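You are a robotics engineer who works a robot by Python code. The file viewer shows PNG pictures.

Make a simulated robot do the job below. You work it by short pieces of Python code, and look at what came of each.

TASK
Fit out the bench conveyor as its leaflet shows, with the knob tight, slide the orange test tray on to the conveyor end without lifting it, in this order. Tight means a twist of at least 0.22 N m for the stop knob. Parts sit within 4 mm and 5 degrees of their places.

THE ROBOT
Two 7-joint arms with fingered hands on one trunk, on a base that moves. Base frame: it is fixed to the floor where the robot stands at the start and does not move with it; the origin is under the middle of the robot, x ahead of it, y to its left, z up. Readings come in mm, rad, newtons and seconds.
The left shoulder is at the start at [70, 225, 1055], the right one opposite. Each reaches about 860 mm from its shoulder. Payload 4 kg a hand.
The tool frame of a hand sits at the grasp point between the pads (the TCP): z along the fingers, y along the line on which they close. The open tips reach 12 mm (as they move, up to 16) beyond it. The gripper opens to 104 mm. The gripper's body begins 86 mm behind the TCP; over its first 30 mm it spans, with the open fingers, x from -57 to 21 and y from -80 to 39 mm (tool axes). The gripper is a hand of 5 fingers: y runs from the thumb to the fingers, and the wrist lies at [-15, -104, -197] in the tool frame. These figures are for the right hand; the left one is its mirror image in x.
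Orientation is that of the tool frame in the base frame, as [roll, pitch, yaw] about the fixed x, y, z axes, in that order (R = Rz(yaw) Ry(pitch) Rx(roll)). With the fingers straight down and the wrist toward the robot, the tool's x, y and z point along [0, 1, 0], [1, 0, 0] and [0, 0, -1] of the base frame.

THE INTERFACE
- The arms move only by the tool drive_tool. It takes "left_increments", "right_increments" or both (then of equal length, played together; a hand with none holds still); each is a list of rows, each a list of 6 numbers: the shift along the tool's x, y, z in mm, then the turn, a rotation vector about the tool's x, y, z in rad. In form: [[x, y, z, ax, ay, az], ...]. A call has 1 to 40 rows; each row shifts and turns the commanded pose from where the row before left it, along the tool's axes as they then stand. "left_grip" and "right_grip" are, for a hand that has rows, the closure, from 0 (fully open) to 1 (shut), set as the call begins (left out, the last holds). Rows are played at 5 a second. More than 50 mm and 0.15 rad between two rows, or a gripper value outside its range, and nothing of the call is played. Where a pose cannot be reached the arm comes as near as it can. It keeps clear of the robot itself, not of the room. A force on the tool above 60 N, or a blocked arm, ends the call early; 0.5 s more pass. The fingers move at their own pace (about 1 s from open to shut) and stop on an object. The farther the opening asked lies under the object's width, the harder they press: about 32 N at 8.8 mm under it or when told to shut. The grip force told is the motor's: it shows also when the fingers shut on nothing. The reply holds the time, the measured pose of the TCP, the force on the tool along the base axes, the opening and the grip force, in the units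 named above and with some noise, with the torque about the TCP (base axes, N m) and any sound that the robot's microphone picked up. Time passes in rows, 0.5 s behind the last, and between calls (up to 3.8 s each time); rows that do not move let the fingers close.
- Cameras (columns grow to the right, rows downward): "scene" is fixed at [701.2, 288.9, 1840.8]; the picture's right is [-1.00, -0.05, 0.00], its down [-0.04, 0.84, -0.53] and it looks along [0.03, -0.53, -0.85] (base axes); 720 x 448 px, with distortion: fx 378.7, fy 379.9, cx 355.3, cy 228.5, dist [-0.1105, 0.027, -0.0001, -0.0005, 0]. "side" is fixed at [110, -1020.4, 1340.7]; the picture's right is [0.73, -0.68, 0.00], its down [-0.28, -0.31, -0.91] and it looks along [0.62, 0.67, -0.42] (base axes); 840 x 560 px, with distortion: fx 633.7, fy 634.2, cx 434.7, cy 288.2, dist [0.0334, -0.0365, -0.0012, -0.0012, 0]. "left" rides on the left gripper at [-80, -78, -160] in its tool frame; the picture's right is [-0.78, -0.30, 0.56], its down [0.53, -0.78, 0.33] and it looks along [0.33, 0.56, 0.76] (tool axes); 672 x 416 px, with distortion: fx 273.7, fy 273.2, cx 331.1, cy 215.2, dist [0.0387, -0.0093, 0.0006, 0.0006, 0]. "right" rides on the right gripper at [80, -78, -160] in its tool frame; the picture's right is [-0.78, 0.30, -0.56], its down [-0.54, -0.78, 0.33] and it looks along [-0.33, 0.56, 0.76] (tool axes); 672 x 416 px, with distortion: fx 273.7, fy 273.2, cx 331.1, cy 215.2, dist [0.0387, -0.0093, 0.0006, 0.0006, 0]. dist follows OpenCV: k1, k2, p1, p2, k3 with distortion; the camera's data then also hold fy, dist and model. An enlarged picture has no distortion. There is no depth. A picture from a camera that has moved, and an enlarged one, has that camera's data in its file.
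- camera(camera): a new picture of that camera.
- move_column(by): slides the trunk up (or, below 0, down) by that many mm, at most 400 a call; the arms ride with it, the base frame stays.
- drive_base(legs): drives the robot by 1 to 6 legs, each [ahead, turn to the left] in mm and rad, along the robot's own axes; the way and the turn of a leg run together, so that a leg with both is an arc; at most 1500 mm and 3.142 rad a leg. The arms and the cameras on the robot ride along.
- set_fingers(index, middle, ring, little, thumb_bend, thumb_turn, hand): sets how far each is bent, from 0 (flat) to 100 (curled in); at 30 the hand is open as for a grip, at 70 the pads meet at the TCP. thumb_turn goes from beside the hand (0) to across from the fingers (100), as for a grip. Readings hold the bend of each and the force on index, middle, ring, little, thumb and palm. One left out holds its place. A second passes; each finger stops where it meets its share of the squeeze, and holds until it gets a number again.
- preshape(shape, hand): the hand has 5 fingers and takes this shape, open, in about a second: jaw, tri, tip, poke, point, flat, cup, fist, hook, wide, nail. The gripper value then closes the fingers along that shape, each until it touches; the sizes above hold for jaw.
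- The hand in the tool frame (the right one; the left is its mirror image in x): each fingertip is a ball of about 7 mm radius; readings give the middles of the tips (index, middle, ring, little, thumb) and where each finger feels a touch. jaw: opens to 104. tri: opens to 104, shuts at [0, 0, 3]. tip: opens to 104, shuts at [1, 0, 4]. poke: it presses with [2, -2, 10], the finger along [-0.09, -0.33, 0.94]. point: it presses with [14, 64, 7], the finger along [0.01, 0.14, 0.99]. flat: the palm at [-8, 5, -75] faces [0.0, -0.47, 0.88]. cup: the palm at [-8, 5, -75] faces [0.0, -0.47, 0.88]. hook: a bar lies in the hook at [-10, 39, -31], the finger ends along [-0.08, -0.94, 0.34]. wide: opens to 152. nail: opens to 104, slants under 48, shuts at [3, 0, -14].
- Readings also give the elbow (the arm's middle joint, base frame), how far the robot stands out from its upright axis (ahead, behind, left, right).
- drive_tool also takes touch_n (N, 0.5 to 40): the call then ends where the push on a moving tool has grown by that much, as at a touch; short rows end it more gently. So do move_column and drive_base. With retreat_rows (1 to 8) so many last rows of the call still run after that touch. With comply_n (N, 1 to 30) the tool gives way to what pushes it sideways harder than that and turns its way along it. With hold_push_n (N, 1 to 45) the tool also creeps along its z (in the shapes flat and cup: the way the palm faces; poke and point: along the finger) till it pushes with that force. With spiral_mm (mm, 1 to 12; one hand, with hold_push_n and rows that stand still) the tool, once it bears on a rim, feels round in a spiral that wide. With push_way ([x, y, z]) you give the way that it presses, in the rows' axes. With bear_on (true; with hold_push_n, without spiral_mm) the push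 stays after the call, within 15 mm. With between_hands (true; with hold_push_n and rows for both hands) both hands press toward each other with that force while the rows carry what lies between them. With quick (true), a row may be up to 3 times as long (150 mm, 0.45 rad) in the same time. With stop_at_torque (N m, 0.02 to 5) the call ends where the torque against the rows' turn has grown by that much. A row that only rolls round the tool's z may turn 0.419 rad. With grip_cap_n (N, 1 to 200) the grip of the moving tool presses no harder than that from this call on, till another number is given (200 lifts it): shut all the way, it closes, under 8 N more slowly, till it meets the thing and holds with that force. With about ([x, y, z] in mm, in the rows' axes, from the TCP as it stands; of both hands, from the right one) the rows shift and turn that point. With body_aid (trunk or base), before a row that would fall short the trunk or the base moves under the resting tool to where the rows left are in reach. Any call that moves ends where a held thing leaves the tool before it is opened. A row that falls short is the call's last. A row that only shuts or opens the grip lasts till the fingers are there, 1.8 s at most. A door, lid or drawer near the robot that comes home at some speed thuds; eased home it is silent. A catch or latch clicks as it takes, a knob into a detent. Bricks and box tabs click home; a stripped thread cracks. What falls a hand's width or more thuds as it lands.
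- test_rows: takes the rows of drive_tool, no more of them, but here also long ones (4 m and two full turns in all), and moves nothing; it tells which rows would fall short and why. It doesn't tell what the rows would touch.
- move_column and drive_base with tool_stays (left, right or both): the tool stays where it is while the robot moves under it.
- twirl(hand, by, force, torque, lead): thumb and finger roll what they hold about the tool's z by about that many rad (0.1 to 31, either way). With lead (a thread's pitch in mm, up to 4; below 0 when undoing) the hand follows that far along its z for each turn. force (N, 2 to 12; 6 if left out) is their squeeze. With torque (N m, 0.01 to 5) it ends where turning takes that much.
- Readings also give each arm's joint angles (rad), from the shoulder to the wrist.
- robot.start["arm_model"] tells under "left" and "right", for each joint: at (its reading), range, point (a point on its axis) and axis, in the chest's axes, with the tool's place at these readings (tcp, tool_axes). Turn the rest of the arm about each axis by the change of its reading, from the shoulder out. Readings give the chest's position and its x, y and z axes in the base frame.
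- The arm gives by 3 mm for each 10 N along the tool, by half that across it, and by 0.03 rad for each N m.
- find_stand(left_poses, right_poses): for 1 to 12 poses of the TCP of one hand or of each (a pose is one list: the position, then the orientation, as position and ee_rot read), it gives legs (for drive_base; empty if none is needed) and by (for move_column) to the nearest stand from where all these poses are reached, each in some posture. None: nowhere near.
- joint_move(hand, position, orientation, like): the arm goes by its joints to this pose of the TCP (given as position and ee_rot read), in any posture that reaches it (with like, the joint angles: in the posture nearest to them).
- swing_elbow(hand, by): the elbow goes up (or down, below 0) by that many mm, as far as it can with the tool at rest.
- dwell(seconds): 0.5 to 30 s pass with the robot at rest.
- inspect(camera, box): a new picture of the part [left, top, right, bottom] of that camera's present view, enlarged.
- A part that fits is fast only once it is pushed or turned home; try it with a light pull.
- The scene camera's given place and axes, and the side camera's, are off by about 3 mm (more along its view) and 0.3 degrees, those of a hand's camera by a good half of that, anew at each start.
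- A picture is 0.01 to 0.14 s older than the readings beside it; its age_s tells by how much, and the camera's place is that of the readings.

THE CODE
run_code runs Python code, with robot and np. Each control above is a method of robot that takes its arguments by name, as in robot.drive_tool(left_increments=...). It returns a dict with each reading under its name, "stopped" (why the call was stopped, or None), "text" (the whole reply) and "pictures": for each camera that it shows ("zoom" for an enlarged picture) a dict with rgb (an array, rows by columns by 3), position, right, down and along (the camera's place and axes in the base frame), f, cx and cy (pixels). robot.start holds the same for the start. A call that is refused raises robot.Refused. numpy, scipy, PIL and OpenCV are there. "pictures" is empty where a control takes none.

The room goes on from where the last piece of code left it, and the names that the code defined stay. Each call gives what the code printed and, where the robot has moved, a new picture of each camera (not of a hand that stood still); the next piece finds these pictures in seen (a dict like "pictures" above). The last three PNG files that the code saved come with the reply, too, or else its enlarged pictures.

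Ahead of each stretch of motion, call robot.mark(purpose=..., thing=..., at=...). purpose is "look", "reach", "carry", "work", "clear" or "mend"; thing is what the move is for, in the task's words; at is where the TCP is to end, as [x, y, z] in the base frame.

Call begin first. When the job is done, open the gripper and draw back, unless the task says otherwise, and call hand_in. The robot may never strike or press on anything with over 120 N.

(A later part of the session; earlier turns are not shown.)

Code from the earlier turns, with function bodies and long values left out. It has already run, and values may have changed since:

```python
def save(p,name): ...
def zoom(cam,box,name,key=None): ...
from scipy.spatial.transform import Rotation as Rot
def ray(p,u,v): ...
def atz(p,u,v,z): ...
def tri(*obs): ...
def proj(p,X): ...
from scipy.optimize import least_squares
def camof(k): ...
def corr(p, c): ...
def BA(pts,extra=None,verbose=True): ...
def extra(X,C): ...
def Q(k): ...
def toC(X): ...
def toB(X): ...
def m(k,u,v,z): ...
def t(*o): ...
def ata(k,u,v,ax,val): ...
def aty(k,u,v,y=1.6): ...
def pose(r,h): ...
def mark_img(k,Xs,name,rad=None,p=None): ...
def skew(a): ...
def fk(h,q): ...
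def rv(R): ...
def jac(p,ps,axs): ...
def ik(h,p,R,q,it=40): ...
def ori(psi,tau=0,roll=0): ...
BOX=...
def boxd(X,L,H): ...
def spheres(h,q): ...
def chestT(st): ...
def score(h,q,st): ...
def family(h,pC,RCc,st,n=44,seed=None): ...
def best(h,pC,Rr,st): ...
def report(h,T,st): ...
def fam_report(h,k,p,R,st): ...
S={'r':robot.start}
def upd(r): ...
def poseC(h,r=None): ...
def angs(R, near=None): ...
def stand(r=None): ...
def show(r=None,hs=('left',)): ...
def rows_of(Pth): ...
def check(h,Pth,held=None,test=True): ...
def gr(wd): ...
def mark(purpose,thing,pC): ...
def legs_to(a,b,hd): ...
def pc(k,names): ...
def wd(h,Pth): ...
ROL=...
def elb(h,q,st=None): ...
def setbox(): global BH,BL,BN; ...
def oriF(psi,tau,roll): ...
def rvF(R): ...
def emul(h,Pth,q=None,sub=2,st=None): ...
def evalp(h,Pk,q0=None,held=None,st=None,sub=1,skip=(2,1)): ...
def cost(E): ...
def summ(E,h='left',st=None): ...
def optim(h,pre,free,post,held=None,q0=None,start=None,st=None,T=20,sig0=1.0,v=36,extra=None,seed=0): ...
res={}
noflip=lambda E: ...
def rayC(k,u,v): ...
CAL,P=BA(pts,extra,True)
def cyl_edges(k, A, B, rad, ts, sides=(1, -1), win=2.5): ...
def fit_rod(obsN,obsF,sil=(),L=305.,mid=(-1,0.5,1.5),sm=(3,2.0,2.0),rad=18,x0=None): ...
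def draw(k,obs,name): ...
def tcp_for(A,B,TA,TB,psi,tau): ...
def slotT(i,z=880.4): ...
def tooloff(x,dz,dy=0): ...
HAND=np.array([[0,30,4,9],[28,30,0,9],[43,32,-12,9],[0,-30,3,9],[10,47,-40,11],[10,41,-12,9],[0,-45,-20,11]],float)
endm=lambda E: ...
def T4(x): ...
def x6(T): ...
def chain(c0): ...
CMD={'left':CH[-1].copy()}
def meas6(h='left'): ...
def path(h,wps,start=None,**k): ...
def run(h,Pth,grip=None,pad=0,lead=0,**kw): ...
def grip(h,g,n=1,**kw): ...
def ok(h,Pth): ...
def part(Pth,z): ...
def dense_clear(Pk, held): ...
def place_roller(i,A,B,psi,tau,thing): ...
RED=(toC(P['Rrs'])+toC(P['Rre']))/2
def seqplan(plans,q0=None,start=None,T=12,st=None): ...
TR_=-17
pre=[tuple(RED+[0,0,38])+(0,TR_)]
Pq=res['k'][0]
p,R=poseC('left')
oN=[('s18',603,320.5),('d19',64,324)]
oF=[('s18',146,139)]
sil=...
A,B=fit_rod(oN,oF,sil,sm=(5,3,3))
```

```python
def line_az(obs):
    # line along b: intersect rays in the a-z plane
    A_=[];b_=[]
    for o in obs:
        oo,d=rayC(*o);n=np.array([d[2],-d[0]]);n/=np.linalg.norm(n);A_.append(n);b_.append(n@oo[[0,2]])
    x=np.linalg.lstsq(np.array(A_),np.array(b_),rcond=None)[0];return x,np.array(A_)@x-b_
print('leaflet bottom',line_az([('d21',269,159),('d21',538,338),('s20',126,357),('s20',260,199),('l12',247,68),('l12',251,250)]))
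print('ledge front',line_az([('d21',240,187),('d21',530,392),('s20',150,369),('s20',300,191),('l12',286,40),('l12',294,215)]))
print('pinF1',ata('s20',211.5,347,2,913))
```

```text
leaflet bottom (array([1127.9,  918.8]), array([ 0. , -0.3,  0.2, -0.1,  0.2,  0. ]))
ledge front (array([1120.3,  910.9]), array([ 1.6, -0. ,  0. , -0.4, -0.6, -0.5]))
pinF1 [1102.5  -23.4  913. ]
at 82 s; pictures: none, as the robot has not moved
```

```python
BOX['rol3']=([815,-184,862],[1093,-148,898.5]);del BOX['railA'];setbox()
h1,h2=toC(P['railA_h1']),toC(P['railA_h2']);u=(h1-h2)/np.linalg.norm(h1-h2);psiA=-np.degrees(np.arctan2(u[0],u[1]));G=h1-118*u;G[2]=851.2-6;print(G,psiA)
c=CMD['left']
res['l']=optim('left',[tooloff(c,-34)],[(915,-161,968,-60,-5),(774,-120,946,-22,5)],[tuple(G+[0,0,35])+(psiA,12)],HAND,T=12,extra=endm,sig0=0.5)
Pq,E,_=res['l'];Pd=path('left',[tuple(G)+(psiA,12)],start=Pq[-1],v=10,ramp=1);summ(evalp('left',Pd,E['qs'][-1]))
Pall=np.vstack([Pq,Pd[1:]])
if dense_clear(Pq,HAND)>14 and ok('left',Pall):
    mark('clear','red roller',Pall[3]);grip('left',gr(46))
    mark('reach','guide rail',G);r=run('left',Pall);show();print(S['r']['left_fingertips'])
    zoom('side',[350,300,470,470],'a.png','d22');zoom('left',[260,120,460,350],'b.png','l13')
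```

```text
[718.7 -98.9 845.2] -6.434057652006929
evals 361 [[947.0, -194.0, 971.0, -69.0, -11.0], [755.0, -135.0, 964.0, -20.0, -4.0]]
 n 18 err 0.4 lim 0.16 j 4 row 15 room 41 self 61 held 45 dqmax 0.3 qend [1.25, 0.51, -2.17, 2.3, 0.18, -1.83, 2.3] elb [ 780.  141. 1161.] cost 7.9
 n 5 err 0.1 lim 0.18 j 6 row 1 room 72 self 61 held 99 dqmax 0.02 qend [1.19, 0.49, -2.21, 2.2, 0.13, -1.78, 2.32] elb [ 774.  137. 1144.] cost 1.9
 dense [(28, 'rol3'), (27, 'rol3')]
  meas-cmd [-1.45, -0.84, 0.3, -0.12, -0.39, 0.06]
t 87.9 stopped None stand [ 317.   -72.6  -22.2 1264.7]
  left p [717.3 -99.7 845.5] ang [-6.55, 11.61, 0.06] F [0.7 0.2 0. ] M [-0.01, -0.0, 0.02] w 46.6 gf 0.0 ff [0.0, 0.0, 0.0, 0.1, 0.0, 0.1]
    q [1.19, 0.5, -2.21, 2.21, 0.13, -1.78, 2.32] elb [ 773.  139. 1144.]
   ["left joints allow a turn about the tool's z of: [1.745, -0.698]"]
[[-6.1, 29.6, 3.3], [11.4, 31.0, 4.1], [27.1, 31.5, 0.2], [42.2, 32.2, -14.2], [0.1, -31.0, 3.2]]
at 88 s; pictures: scene, left, side, a.png, b.png
```

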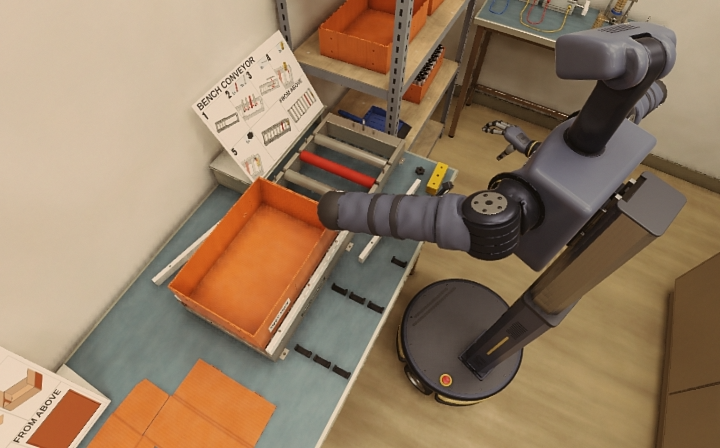

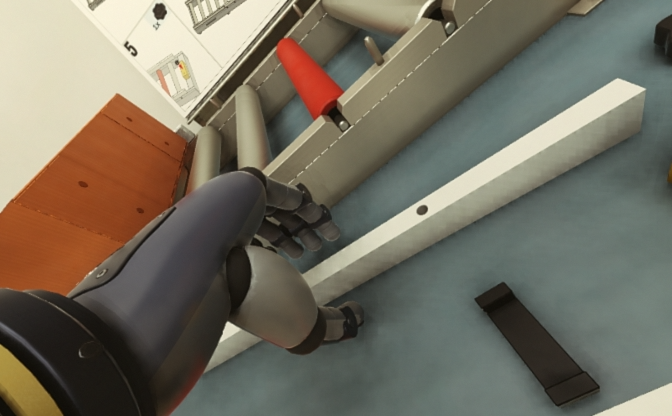

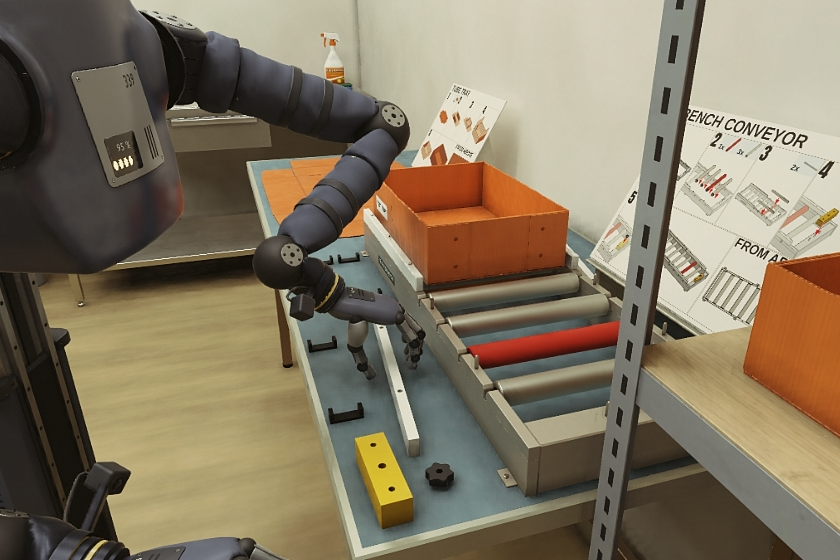

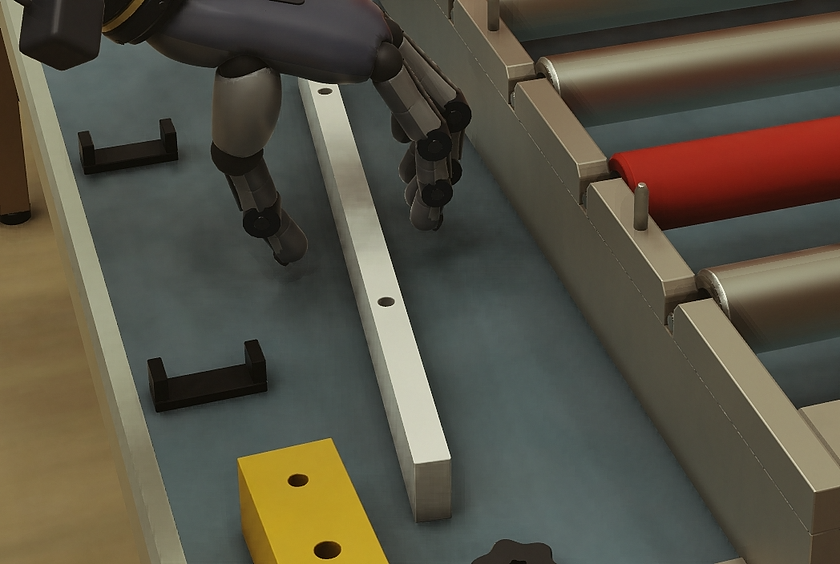

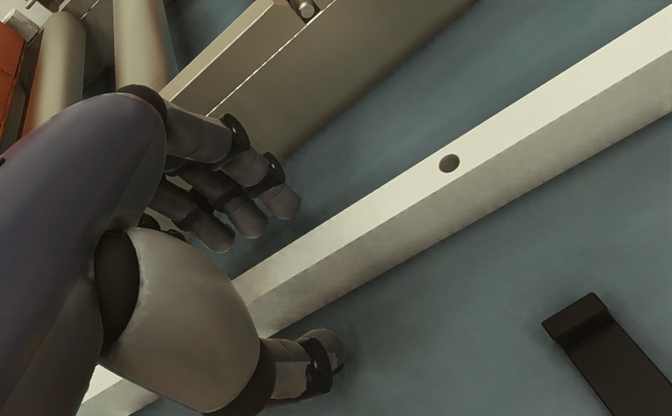

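```python
zoom('left',[560,40,672,160],'a.png','l14');Xref=meas6()
grip('left',1.0);show();print(S['r']['left_fingertips'])
zoom('left',[560,40,672,160],'b.png','l15');zoom('side',[350,300,470,470],'c.png','d23')
```

```text
t 90.2 stopped None stand [ 317.2  -72.5  -22.2 1264.6]
  left p [717.4 -99.4 845.3] ang [-6.55, 11.61, 0.06] F [-0.5 -0.1  0.8] M [0.01, 0.0, 0.04] w 8.6 gf 31.9 ff [19.1, 8.7, 0.1, 0.1, 25.6, 0.1]
    q [1.19, 0.5, -2.21, 2.21, 0.13, -1.78, 2.32] elb [ 773.  139. 1144.]
   ["left joints allow a turn about the tool's z of: [1.745, -0.698]"]
[[-1.2, 14.3, 3.5], [10.5, 9.2, 3.1], [26.7, 5.6, -2.2], [42.1, 8.8, -12.0], [-4.0, -8.2, 1.4]]
at 90 s; pictures: scene, left, side, a.png, b.png, c.png
```

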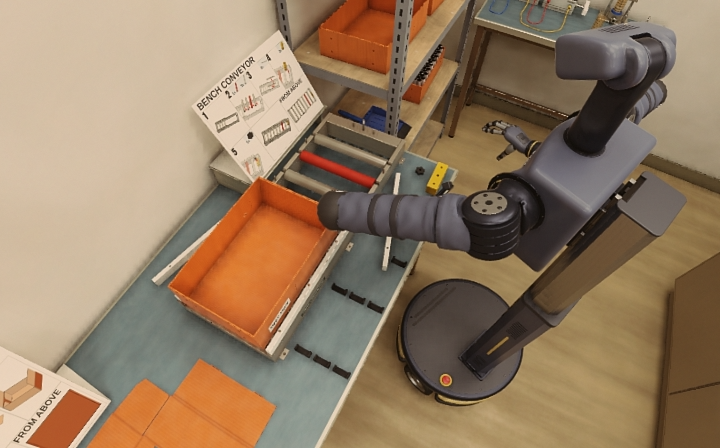

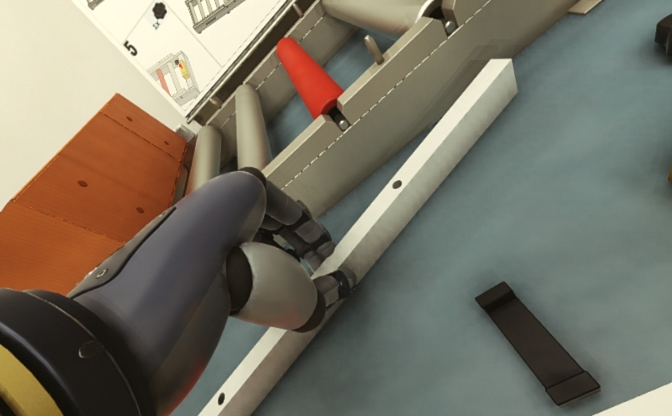

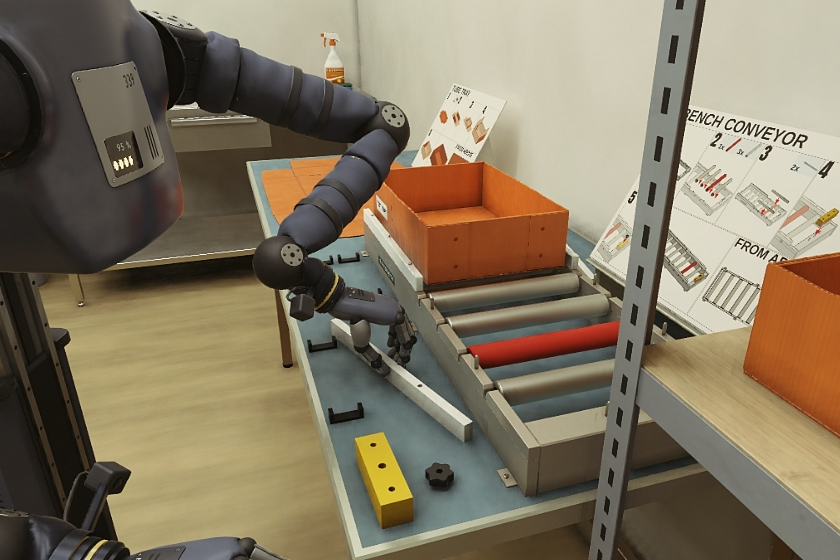

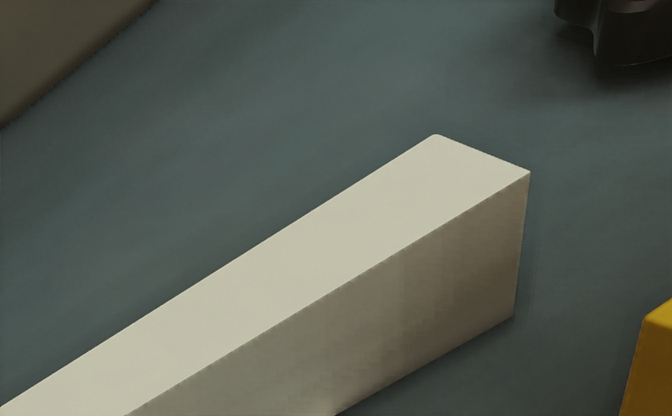

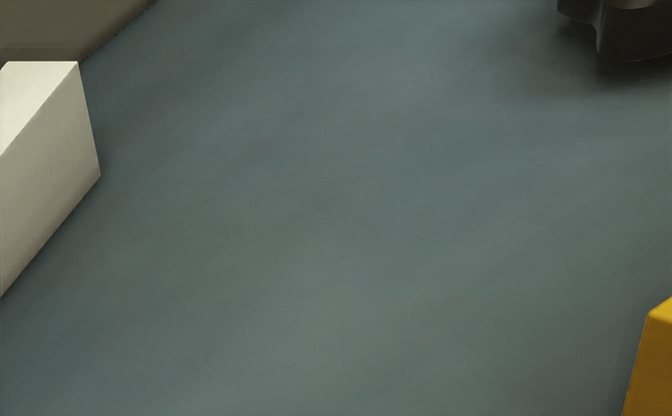

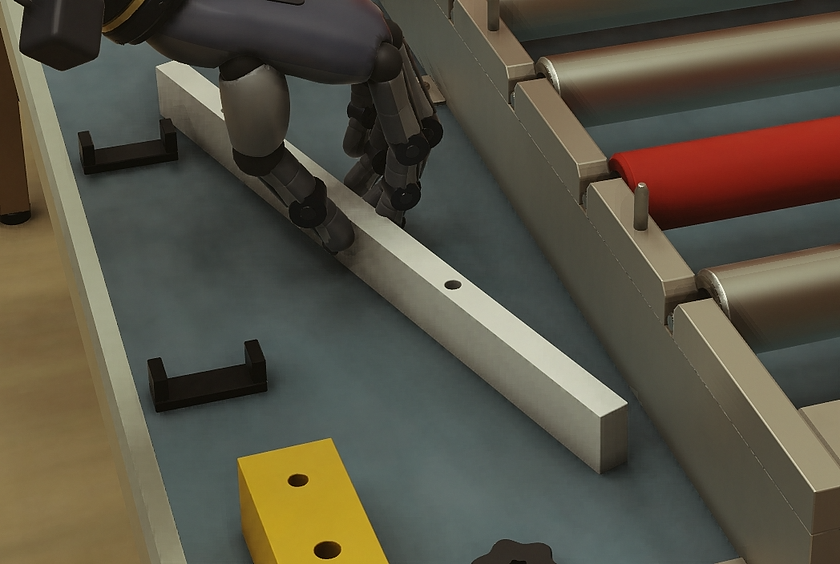

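```python
zoom('left',[370,40,540,210],'a.png','l16');zoom('left',[170,340,290,416],'b.png','l17');zoom('scene',[355,160,445,280],'c.png','s21')
print('ref corners',t(('l14',436,133),('d22',451,459)),t(('l14',530,172),('d22',414,463)),t(('l14',514,315),('d22',417,522)),t(('l13',449.5,163.5),('d22',386,302)))
```

```text
ref corners (array([ 705.6, -277. ,  849.5]), [0.4, 0.4]) (array([ 691.7, -275.2,  849.6]), [0.5, 0.5]) (array([ 691.9, -275.3,  822.2]), [0.9, 0.9]) (array([ 710.6, -169.2,  849.4]), [0.6, 0.6])
at 90 s; pictures: a.png, b.png, c.png
```

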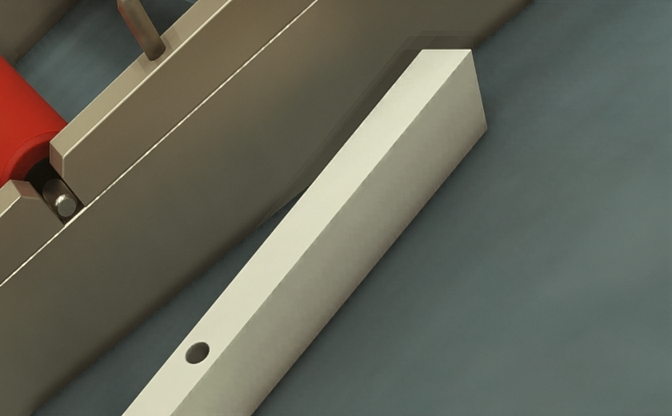

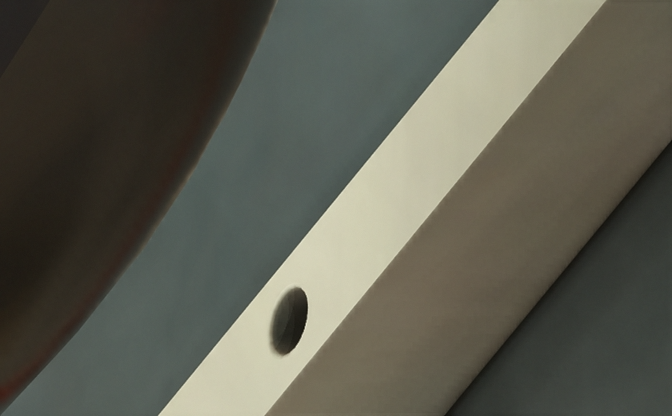

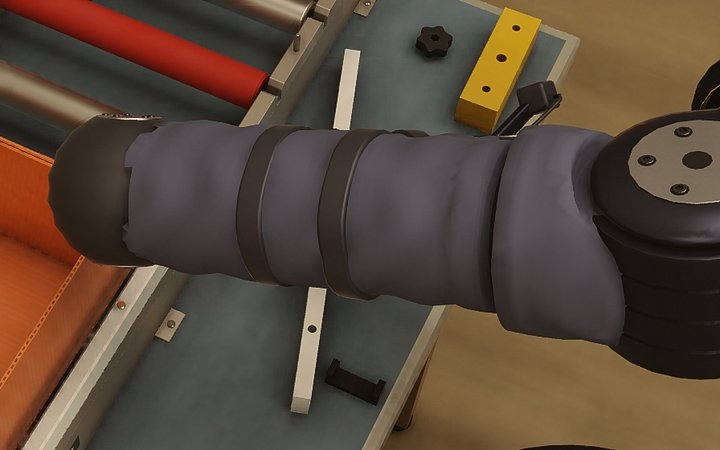

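```python
RM={'h1':(0,118,0),'h2':(0,-72,0),'eFT':(7,-179.5,0),'eNT':(-7,-179.5,0),'eNB':(-7,-179.5,-27.4),'eFB':(7,-179.5,-27.4),'sFT':(7,180,0),'sNT':(-7,180,0),'sNB':(-7,180,-27.4),'sFB':(7,180,-27.4),'h1b':(0,118,-27.4),'h2b':(0,-72,-27.4)}
def Tm(x):
    T=np.eye(4);T[:3,:3]=Rot.from_euler('ZYX',x[3:],degrees=True).as_matrix();T[:3,3]=x[:3];return T
def xm(T): return np.r_[T[:3,3],Rot.from_matrix(T[:3,:3]).as_euler('ZYX',degrees=True)]
def ap(T,v): return np.array(v,float)@T[:3,:3].T+T[:3,3]
def fit_obj(M,obs,x0,prior=None,verbose=True,cam=None):
    cam=cam or {};qs={k:cam.get(k,None) or Q(k) for _,k,_,_ in obs}
    def res(x):
        T=Tm(x);o=[]
        for n,k,u,v in obs: o+=list(proj(qs[k],toB(ap(T,M[n])))-[u,v])
        if prior is not None: o+=list((x-np.array(x0))/np.array(prior))
        return np.array(o)
    s=least_squares(res,np.array(x0,float),loss='soft_l1',f_scale=1.5)
    cov=np.linalg.pinv(s.jac.T@s.jac)
    if verbose: print('pose',np.round(s.x,2).tolist(),'sd',np.round(np.sqrt(np.diag(cov)),2).tolist(),'res',np.round(np.linalg.norm(res(s.x)[:2*len(obs)].reshape(-1,2),axis=1),1).tolist())
    return Tm(s.x)
of=[('h2','d23',453,285),('eFT','d23',627,404),('eNT','d23',601,417),('eNB','d23',600,473),('eFB','d23',626,461),('sNT','d23',156,66),('sFT','d23',177,60),('h1','s21',312,328.5),('eFT','s21',345,50),('eNT','s21',360,50),('sNB','s21',307,414),('sFB','s21',291,412)]
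oh=[('h2','l16',198,353),('eFT','l16',423,49),('eNT','l16',471,49),('eNB','l16',487,127),('h1','l17',289,321)]
Tf=fit_obj(RM,of,[718,-99,851,18,0,0]);Th=fit_obj(RM,oh,[718,-99,851,18,0,0])
IH=np.linalg.inv(T4(meas6()))@Tf;print(IH[:3,3])
def tcp_obj(IH,x): return x6(Tm(x)@np.linalg.inv(IH))
FARP=np.array([1101.6,-23.8-118,893+27.4,0,0,0.])
print(tcp_obj(IH,FARP))
```

```text
pose [718.31, -99.57, 851.64, 17.83, -0.53, 0.11] sd [0.25, 0.37, 0.3, 0.09, 0.8, 0.1] res [0.5, 1.3, 1.3, 2.0, 0.9, 1.3, 2.8, 0.5, 1.0, 1.4, 1.2, 1.0]
pose [717.85, -98.54, 850.17, 17.85, -1.87, -0.05] sd [0.12, 0.34, 0.13, 0.12, 0.73, 0.13] res [0.9, 0.3, 0.6, 0.3, 0.1]
[-0.   2.2 -6. ]
[1100.7 -141.4  914.1  -24.4   11.2   -0.3]
at 90 s; pictures: none, as the robot has not moved
```

```python
def heldpts(IH,L=180,hs=(-7,-20),r=7):
    return np.array([list(ap(IH,[0,s,z]))+[r] for s in np.linspace(-L+5,L-5,15) for z in hs])
RH=np.vstack([heldpts(IH),[[0,-10,3,9],[10,22,-10,9],[43,22,-25,9]]])
XH=tcp_obj(IH,FARP+[0,0,32,0,0,0]);c=CMD['left'];print(XH)
Pq=path('left',[(c[0]+1,c[1]-3,885,-8,12),(765,-148,955,-21,11.5),(900,-154,968,-24.4,11.2),(1060,-147,962,-24.4,11.2),XH],v=30,w=0.08)
summ(evalp('left',Pq,held=RH))
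if dense_clear(Pq,RH)>11 and ok('left',Pq):
    mark('carry','guide rail',tcp_obj(IH,FARP));run('left',Pq);show();print(S['r']['left_fingertips'])
    zoom('left',[370,40,540,230],'a.png','l18');zoom('left',[170,330,290,416],'b.png','l19');zoom('scene',[255,110,355,195],'c.png','s22')
```

```text
[1100.7 -141.4  946.1  -24.4   11.2   -0.3]
 n 20 err 0.3 lim 0.15 j 4 row 5 room 40 self 62 held 22 dqmax 0.13 qend [1.6, 0.52, -2.15, 1.13, 0.95, -0.46, 1.2] elb [ 796.  138. 1262.] cost 7.7
 dense [(22, 'stud'), (22, 'stud')]
  meas-cmd [-1.2, -0.84, -0.07, 0.18, -0.14, -0.08]
t 94.7 stopped None stand [ 317.1  -73.   -22.2 1271. ]
  left p [1099.5 -142.2  946. ] ang [-24.2, 11.03, -0.34] F [-0.1  0.7 -1.3] M [0.09, -0.0, 0.07] w 7.1 gf 32.0 ff [15.5, 6.6, 6.0, 0.0, 28.8, 0.0]
    q [1.57, 0.53, -2.11, 1.13, 0.93, -0.48, 1.19] elb [ 795.  138. 1260.]
   ["left joints allow a turn about the tool's z of: [0.175, -1.396]"]
[[-4.0, 11.1, 3.2], [10.5, 9.2, 3.1], [27.4, 5.9, -2.0], [42.1, 8.8, -12.0], [0.8, -11.5, 2.5]]
at 95 s; pictures: scene, left, side, a.png, b.png, c.png
```

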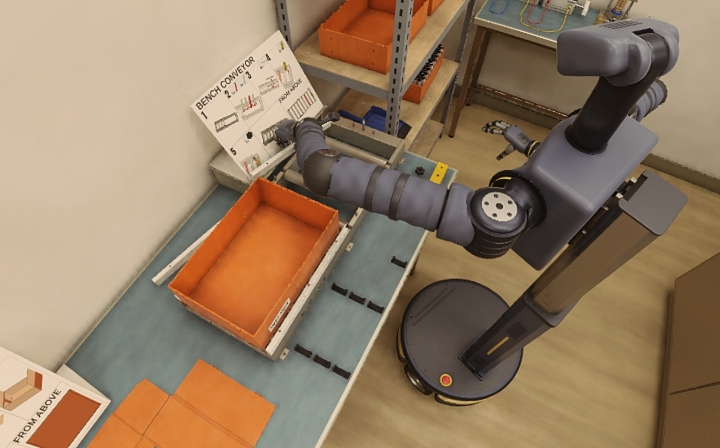

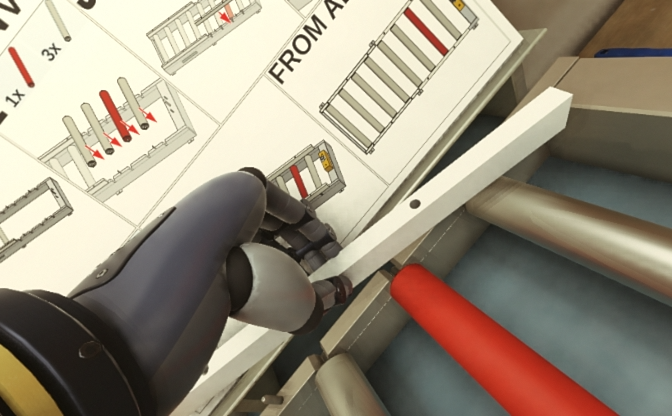

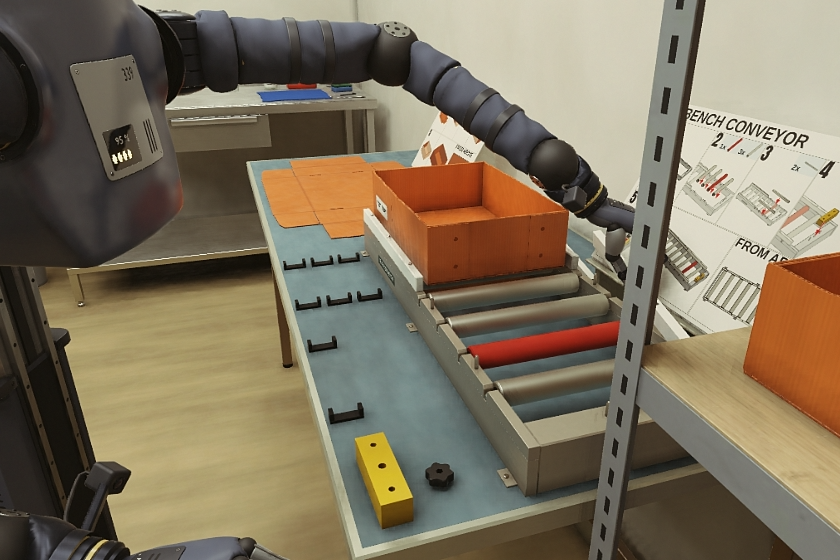

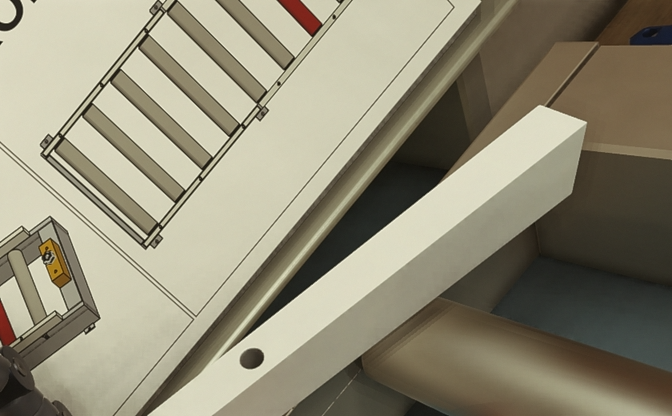

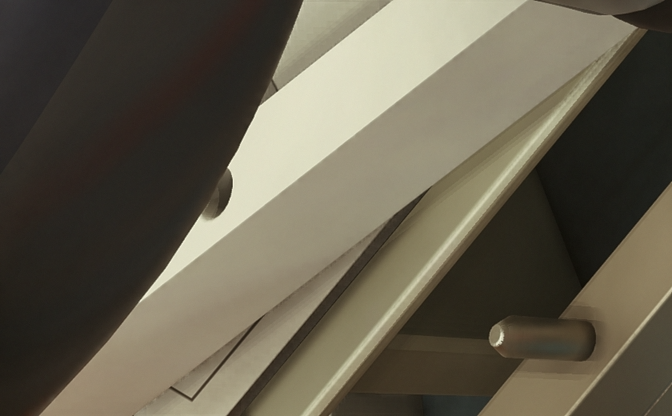

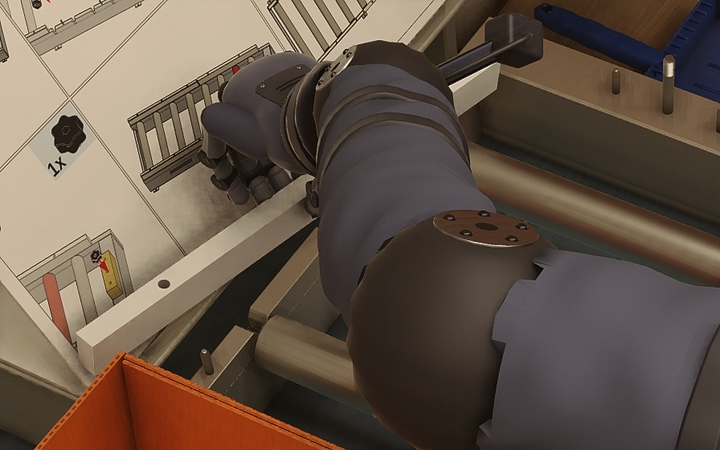

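```python
zoom('side',[575,205,715,345],'a.png','d24')
zoom('scene',[185,20,335,190],'b.png','s23')
oh=[('h2','l18',252,358),('eFT','l18',540,105),('eNT','l18',587,122),('eNB','l18',572,194),('h1','l19',216,193)]
of=[('h1','s22',163.5,284),('sFT','s22',77,332),('sNT','s22',93,345),('eNT','s22',500,63),('eNB','s22',497,90)]
x0=[1100,-142,952,-13,0,0]
Th=fit_obj(RM,oh,x0);Tf=fit_obj(RM,of+oh,x0)
for n in ('sFT','sFB'):
    X=ap(Tf,RM[n]);print(n,X,'gap to leaflet',(1128-X[0])*.857+(X[2]-919)*.515)
print('leaflet corner now',proj(Q('s23'),P['leafTL']),proj(Q('s23'),P['leafBR']))
print(upd(robot.dwell(seconds=0.5))['left_moment']);show()
```

```text
pose [1096.96, -139.05, 950.49, -12.14, -7.99, 5.22] sd [0.15, 0.31, 0.14, 0.14, 0.74, 0.13] res [0.3, 0.8, 0.7, 1.6, 0.1]
pose [1097.09, -139.11, 950.6, -12.21, -8.18, 5.27] sd [0.18, 0.26, 0.18, 0.12, 0.69, 0.12] res [3.7, 3.9, 5.1, 2.2, 2.0, 0.1, 0.7, 0.9, 1.4, 2.3]
sFT [1139.5   35.1  968. ] gap to leaflet 15.394359069294975
sFB [1143.8   36.8  941. ] gap to leaflet -2.221227507245894
leaflet corner now [187.9 232.2] [528.7 238.3]
[0.03, 0.0, 0.09]
t 95.2 stopped None stand [ 317.2  -73.1  -22.2 1271. ]
  left p [1099.6 -142.3  946.1] ang [-24.2, 11.15, -0.34] F [ 0.2 -0.  -0.9] M [0.03, 0.01, 0.09] w 6.9 gf 32.3 ff [15.8, 6.7, 5.3, 0.0, 28.5, 0.0]
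    q [1.57, 0.53, -2.11, 1.13, 0.92, -0.48, 1.19] elb [ 795.  143. 1258.]
at 95 s; pictures: scene, side, a.png, b.png
```

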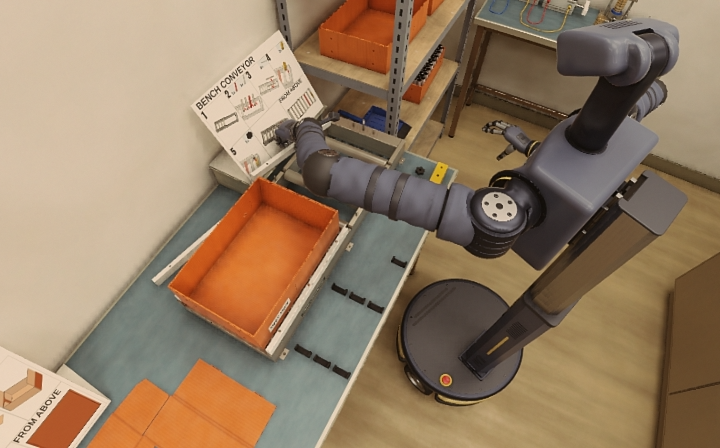

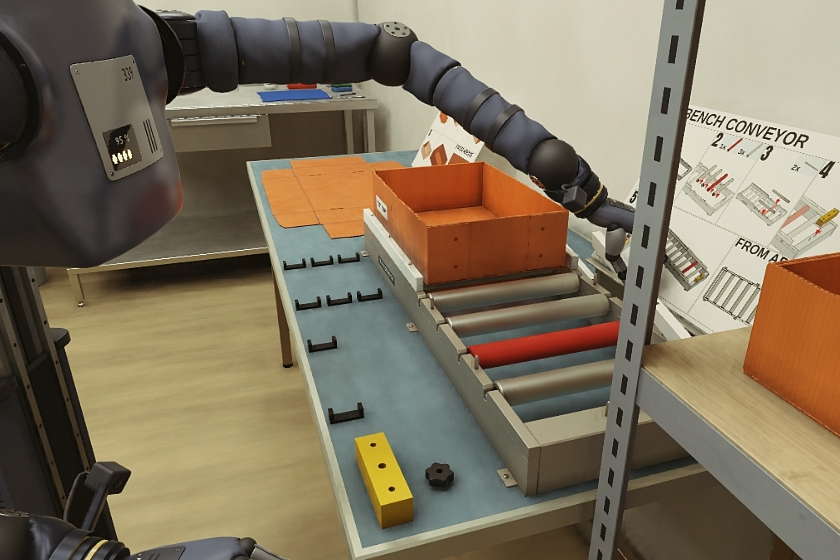

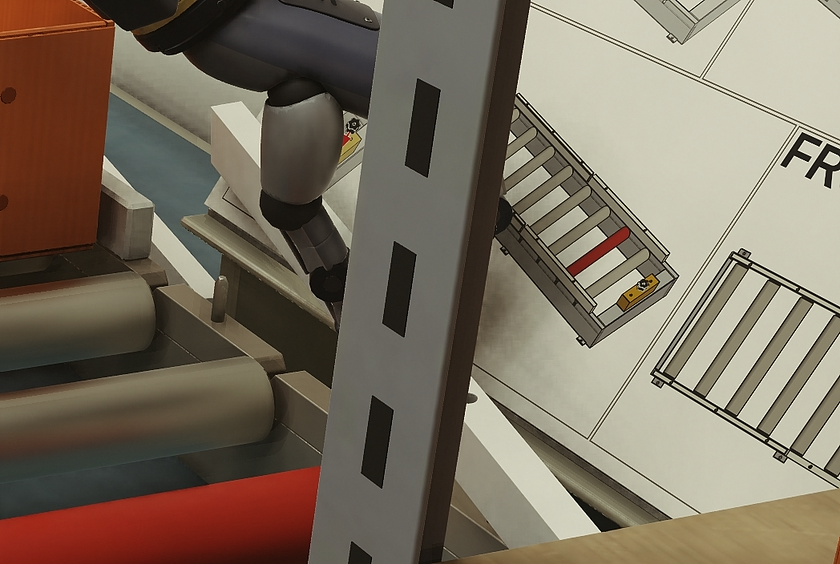

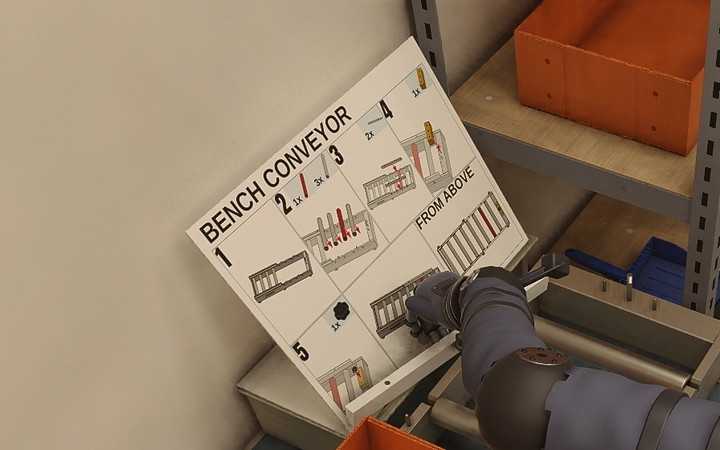

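```python
IH=np.linalg.inv(T4(meas6()))@Tf
XH=tcp_obj(IH,FARP+[-1,0,33,0,0,0]);Xm=tcp_obj(IH,[1095,-141,955,-7,-4,1.5]);print(XH,Xm)
Pq=path('left',[Xm,XH],v=10,w=0.035,ramp=2);summ(evalp('left',Pq))
mark('mend','guide rail',XH);run('left',Pq,pad=1);show();print(S['r']['left_fingertips'])
zoom('left',[380,50,620,240],'a.png','l20');zoom('left',[170,330,330,416],'b.png','l21');zoom('scene',[255,110,355,195],'c.png','s24')
```

```text
[1103.1 -144.8  948.8  -11.9    4.2   -7.2] [1097.4 -144.2  950.5  -19.2    7.9   -4.9]
 n 11 err 0.2 lim 0.46 j 3 row 1 room 34 self 193 held 99 dqmax 0.04 qend [1.56, 0.48, -2.08, 1.02, 1.2, -0.58, 1.16] elb [ 797.  122. 1259.] cost 3.8
  meas-cmd [-0.17, 0.4, 0.25, -0.03, 0.15, 0.03]
t 97.7 stopped None stand [ 317.3  -73.2  -22.2 1271. ]
  left p [1102.9 -144.4  949. ] ang [-11.94, 4.39, -7.16] F [-0.  -0.2 -1.6] M [-0.02, 0.01, -0.01] w 6.9 gf 32.1 ff [15.4, 7.0, 5.6, 0.1, 28.0, 0.0]
    q [1.56, 0.49, -2.06, 1.03, 1.18, -0.58, 1.17] elb [ 796.  126. 1258.]
   ["left joints allow a turn about the tool's z of: [0.175, -1.047]"]
[[-4.0, 11.1, 3.2], [10.6, 8.9, 5.0], [28.4, 5.9, -2.3], [42.1, 8.8, -12.0], [0.8, -11.5, 2.5]]
at 98 s; pictures: scene, left, side, a.png, b.png, c.png
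```

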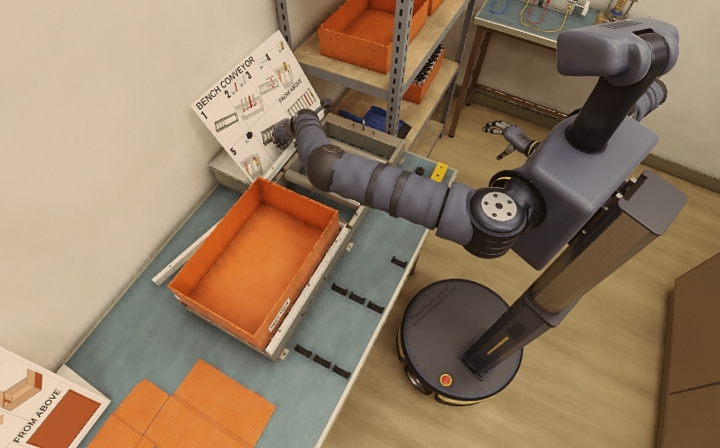

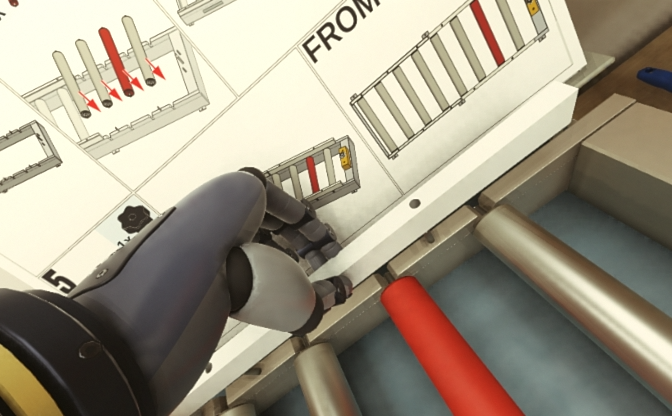

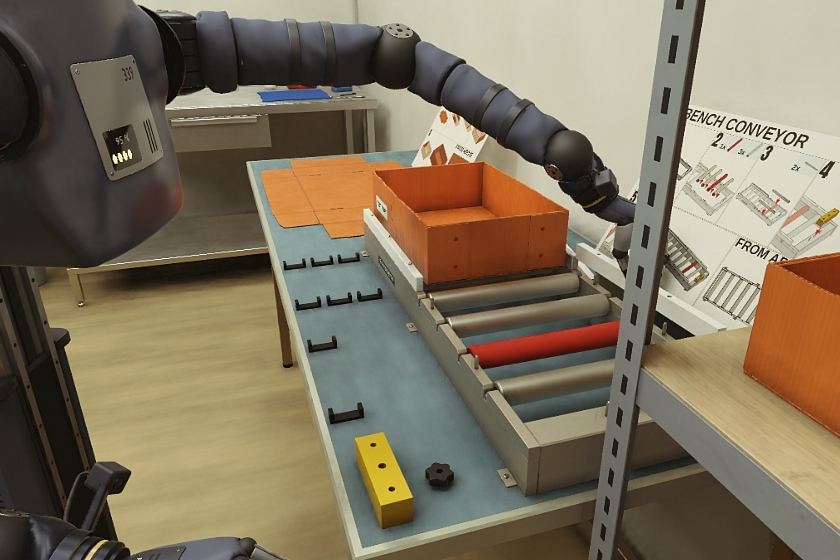

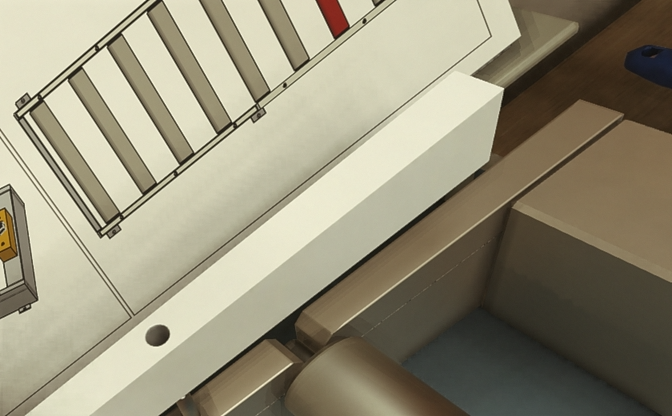

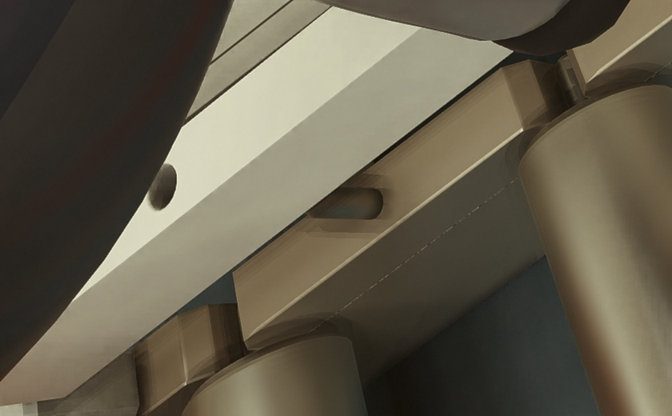

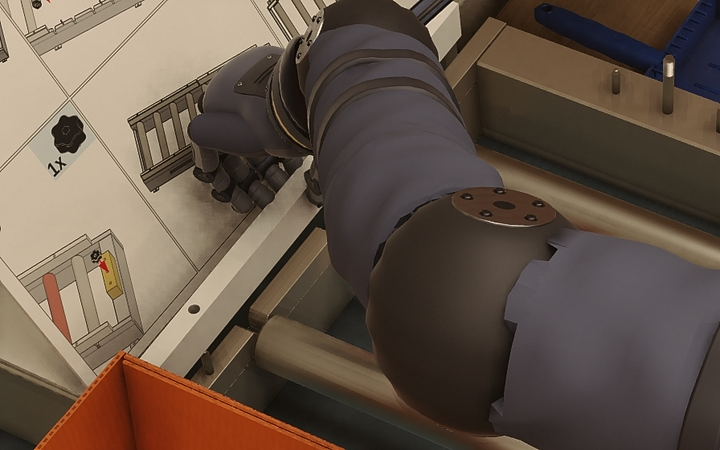

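```python
zoom('side',[565,230,640,300],'a.png','d25');zoom('side',[650,285,740,350],'b.png','d26');zoom('scene',[255,155,305,195],'c.png','s25')
```

```text
at 98 s; pictures: a.png, b.png, c.png
```

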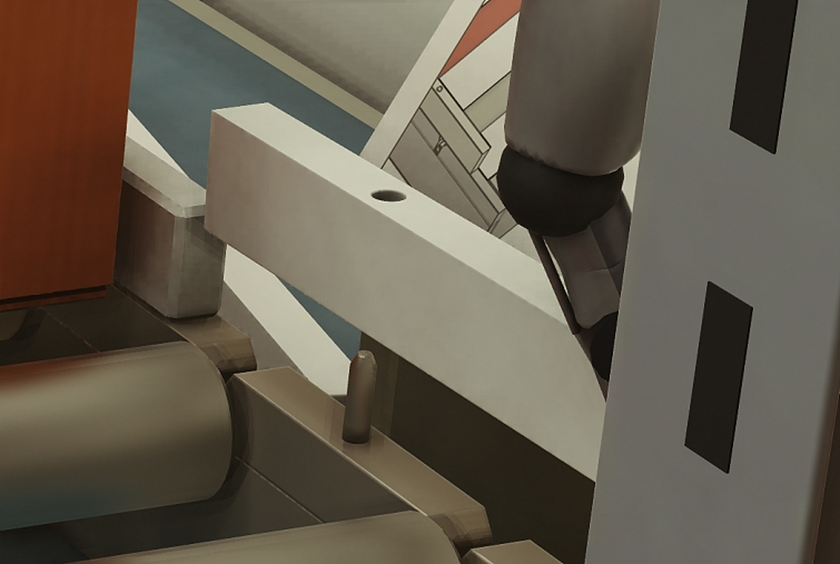

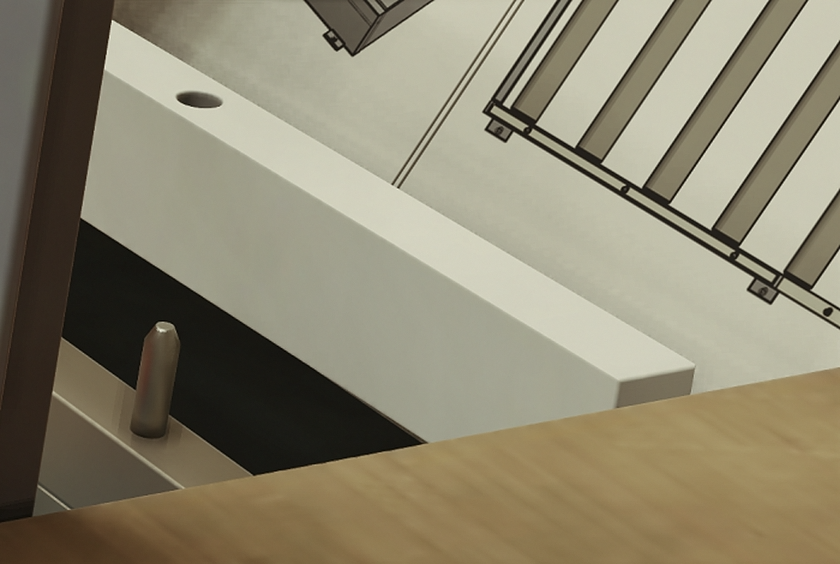

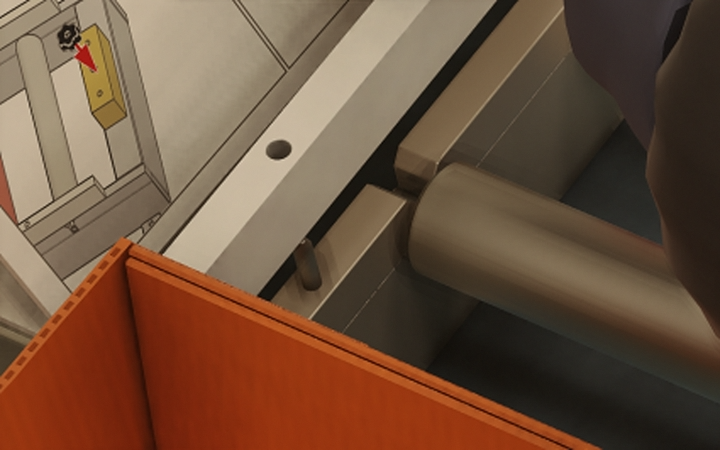

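```python
zoom('left',[380,180,490,260],'a.png','l22');zoom('scene',[305,95,365,135],'b.png','s26');zoom('left',[520,60,650,160],'c.png','l23')
```

```text
at 98 s; pictures: a.png, b.png, c.png
```

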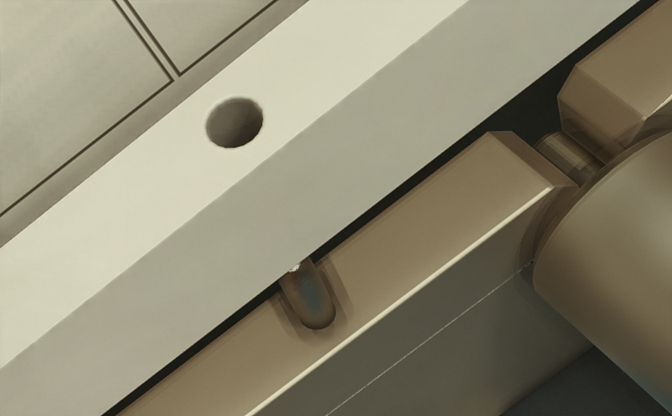

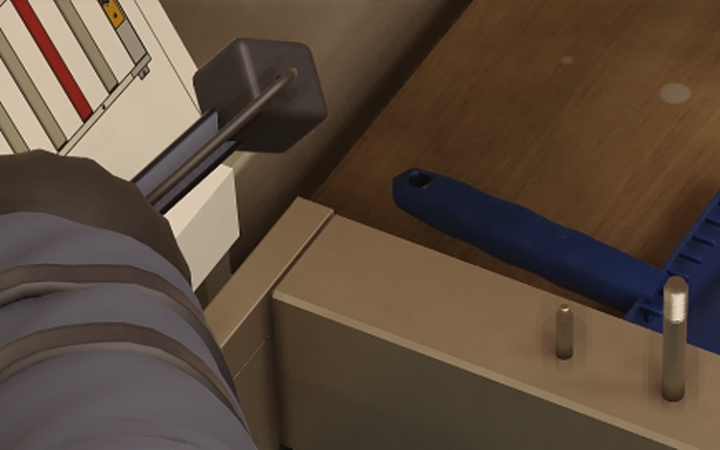

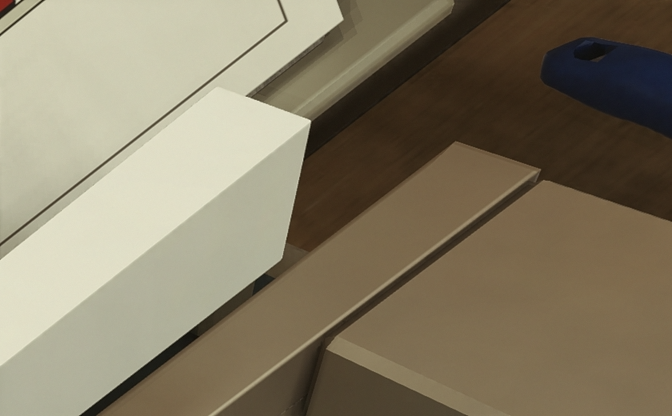

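```python
F1=t(('d25',363.5,353),('s25',304.5,243));F2=t(('d26',163,326),('s16',114,191));print(F1,F2,t(('d25',356,439),('s25',312,284)),t(('d26',149,431),('s16',117,211)))
print('handcam pinF2',t(('d26',163,326),('l22',293,268)),proj(Q('l22'),toB(F2[0])))
of=[('h1','d25',388.5,195.5),('sNT','d25',212,110),('sFT','d25',267,102),('sNB','d25',205,231),('h2','d26',199.5,100),('eNT','d26',619,381),('eFT','d26',694,365),('h1','s25',278.5,149.5),('eNT','s26',233,168),('eNB','s26',239,235)]
oh=[('h2','l22',234.5,122.5),('eFT','l23',217,87),('eNT','l23',311,121),('eNB','l23',282,260),('h1','l21',163,187)]
x0=[1100,-142,952,0,0,0]
Tf=fit_obj(RM,of,x0);Th=fit_obj(RM,oh,x0)
for T in (Tf,Th): print(ap(T,RM['h1b'])-F1[0],ap(T,RM['h2b'])-F2[0])
```

```text
(array([1101.5,  -23.4,  912.8]), [0.5, 0.5]) (array([1102. , -213.1,  912.7]), [0.3, 0.3]) (array([1102.6,  -23.4,  893. ]), [0.2, 0.2]) (array([1102.4, -214.3,  893.6]), [1.0, 1.0])
handcam pinF2 (array([1100.8, -213. ,  912.3]), [0.9, 0.9]) [286.  255.3]
pose [1101.09, -142.9, 953.38, -0.78, -1.49, -1.88] sd [0.17, 0.2, 0.14, 0.04, 0.45, 0.03] res [0.4, 1.0, 1.1, 3.5, 1.2, 0.4, 3.9, 2.0, 4.9, 3.3]
pose [1100.85, -142.59, 951.21, -0.82, -0.69, -2.01] sd [0.1, 0.13, 0.13, 0.05, 0.38, 0.07] res [0.2, 0.7, 1.0, 2.0, 0.1]
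[ 2.  -2.5  9.3] [-1.3 -2.7 15.7]
[ 1.4 -2.3  6.9] [-1.9 -2.4 13.7]
at 98 s; pictures: none, as the robot has not moved
```

```python
FARP=np.array([1101.9,-23.4-118,893+27.4,0.05,0,0.])
xf=xm(Tf);xf[4]=-1.1;IH=np.linalg.inv(T4(CMD['left']))@Tm(xf)
XH=tcp_obj(IH,FARP+[0,0,23.5,0,0,0]);print(XH)
Pq=path('left',[XH],v=3,w=0.012,ramp=1);print(len(Pq))
mark('carry','guide rail',tcp_obj(IH,FARP));run('left',Pq,pad=1);show()
zoom('side',[565,230,640,300],'a.png','d27');zoom('side',[650,285,740,350],'b.png','d28');zoom('scene',[255,155,305,195],'c.png','s27')
```

```text
[1103.8 -143.1  939.2  -10.9    2.8   -5.6]
6
  meas-cmd [-0.88, -0.17, -1.37, 0.05, -0.12, -0.11]
t 99.2 stopped None stand [ 317.3  -73.2  -22.2 1271. ]
  left p [1102.9 -143.3  937.8] ang [-10.85, 2.67, -5.67] F [ 0.1  0.  -0.8] M [0.01, -0.03, 0.0] w 6.9 gf 32.2 ff [15.3, 6.7, 5.4, 0.0, 27.5, 0.0]
    q [1.54, 0.46, -2.05, 0.98, 1.22, -0.62, 1.12] elb [ 798.  118. 1249.]
   ["left joints allow a turn about the tool's z of: [0.175, -1.047]"]
at 99 s; pictures: scene, left, side, a.png, b.png, c.png
```

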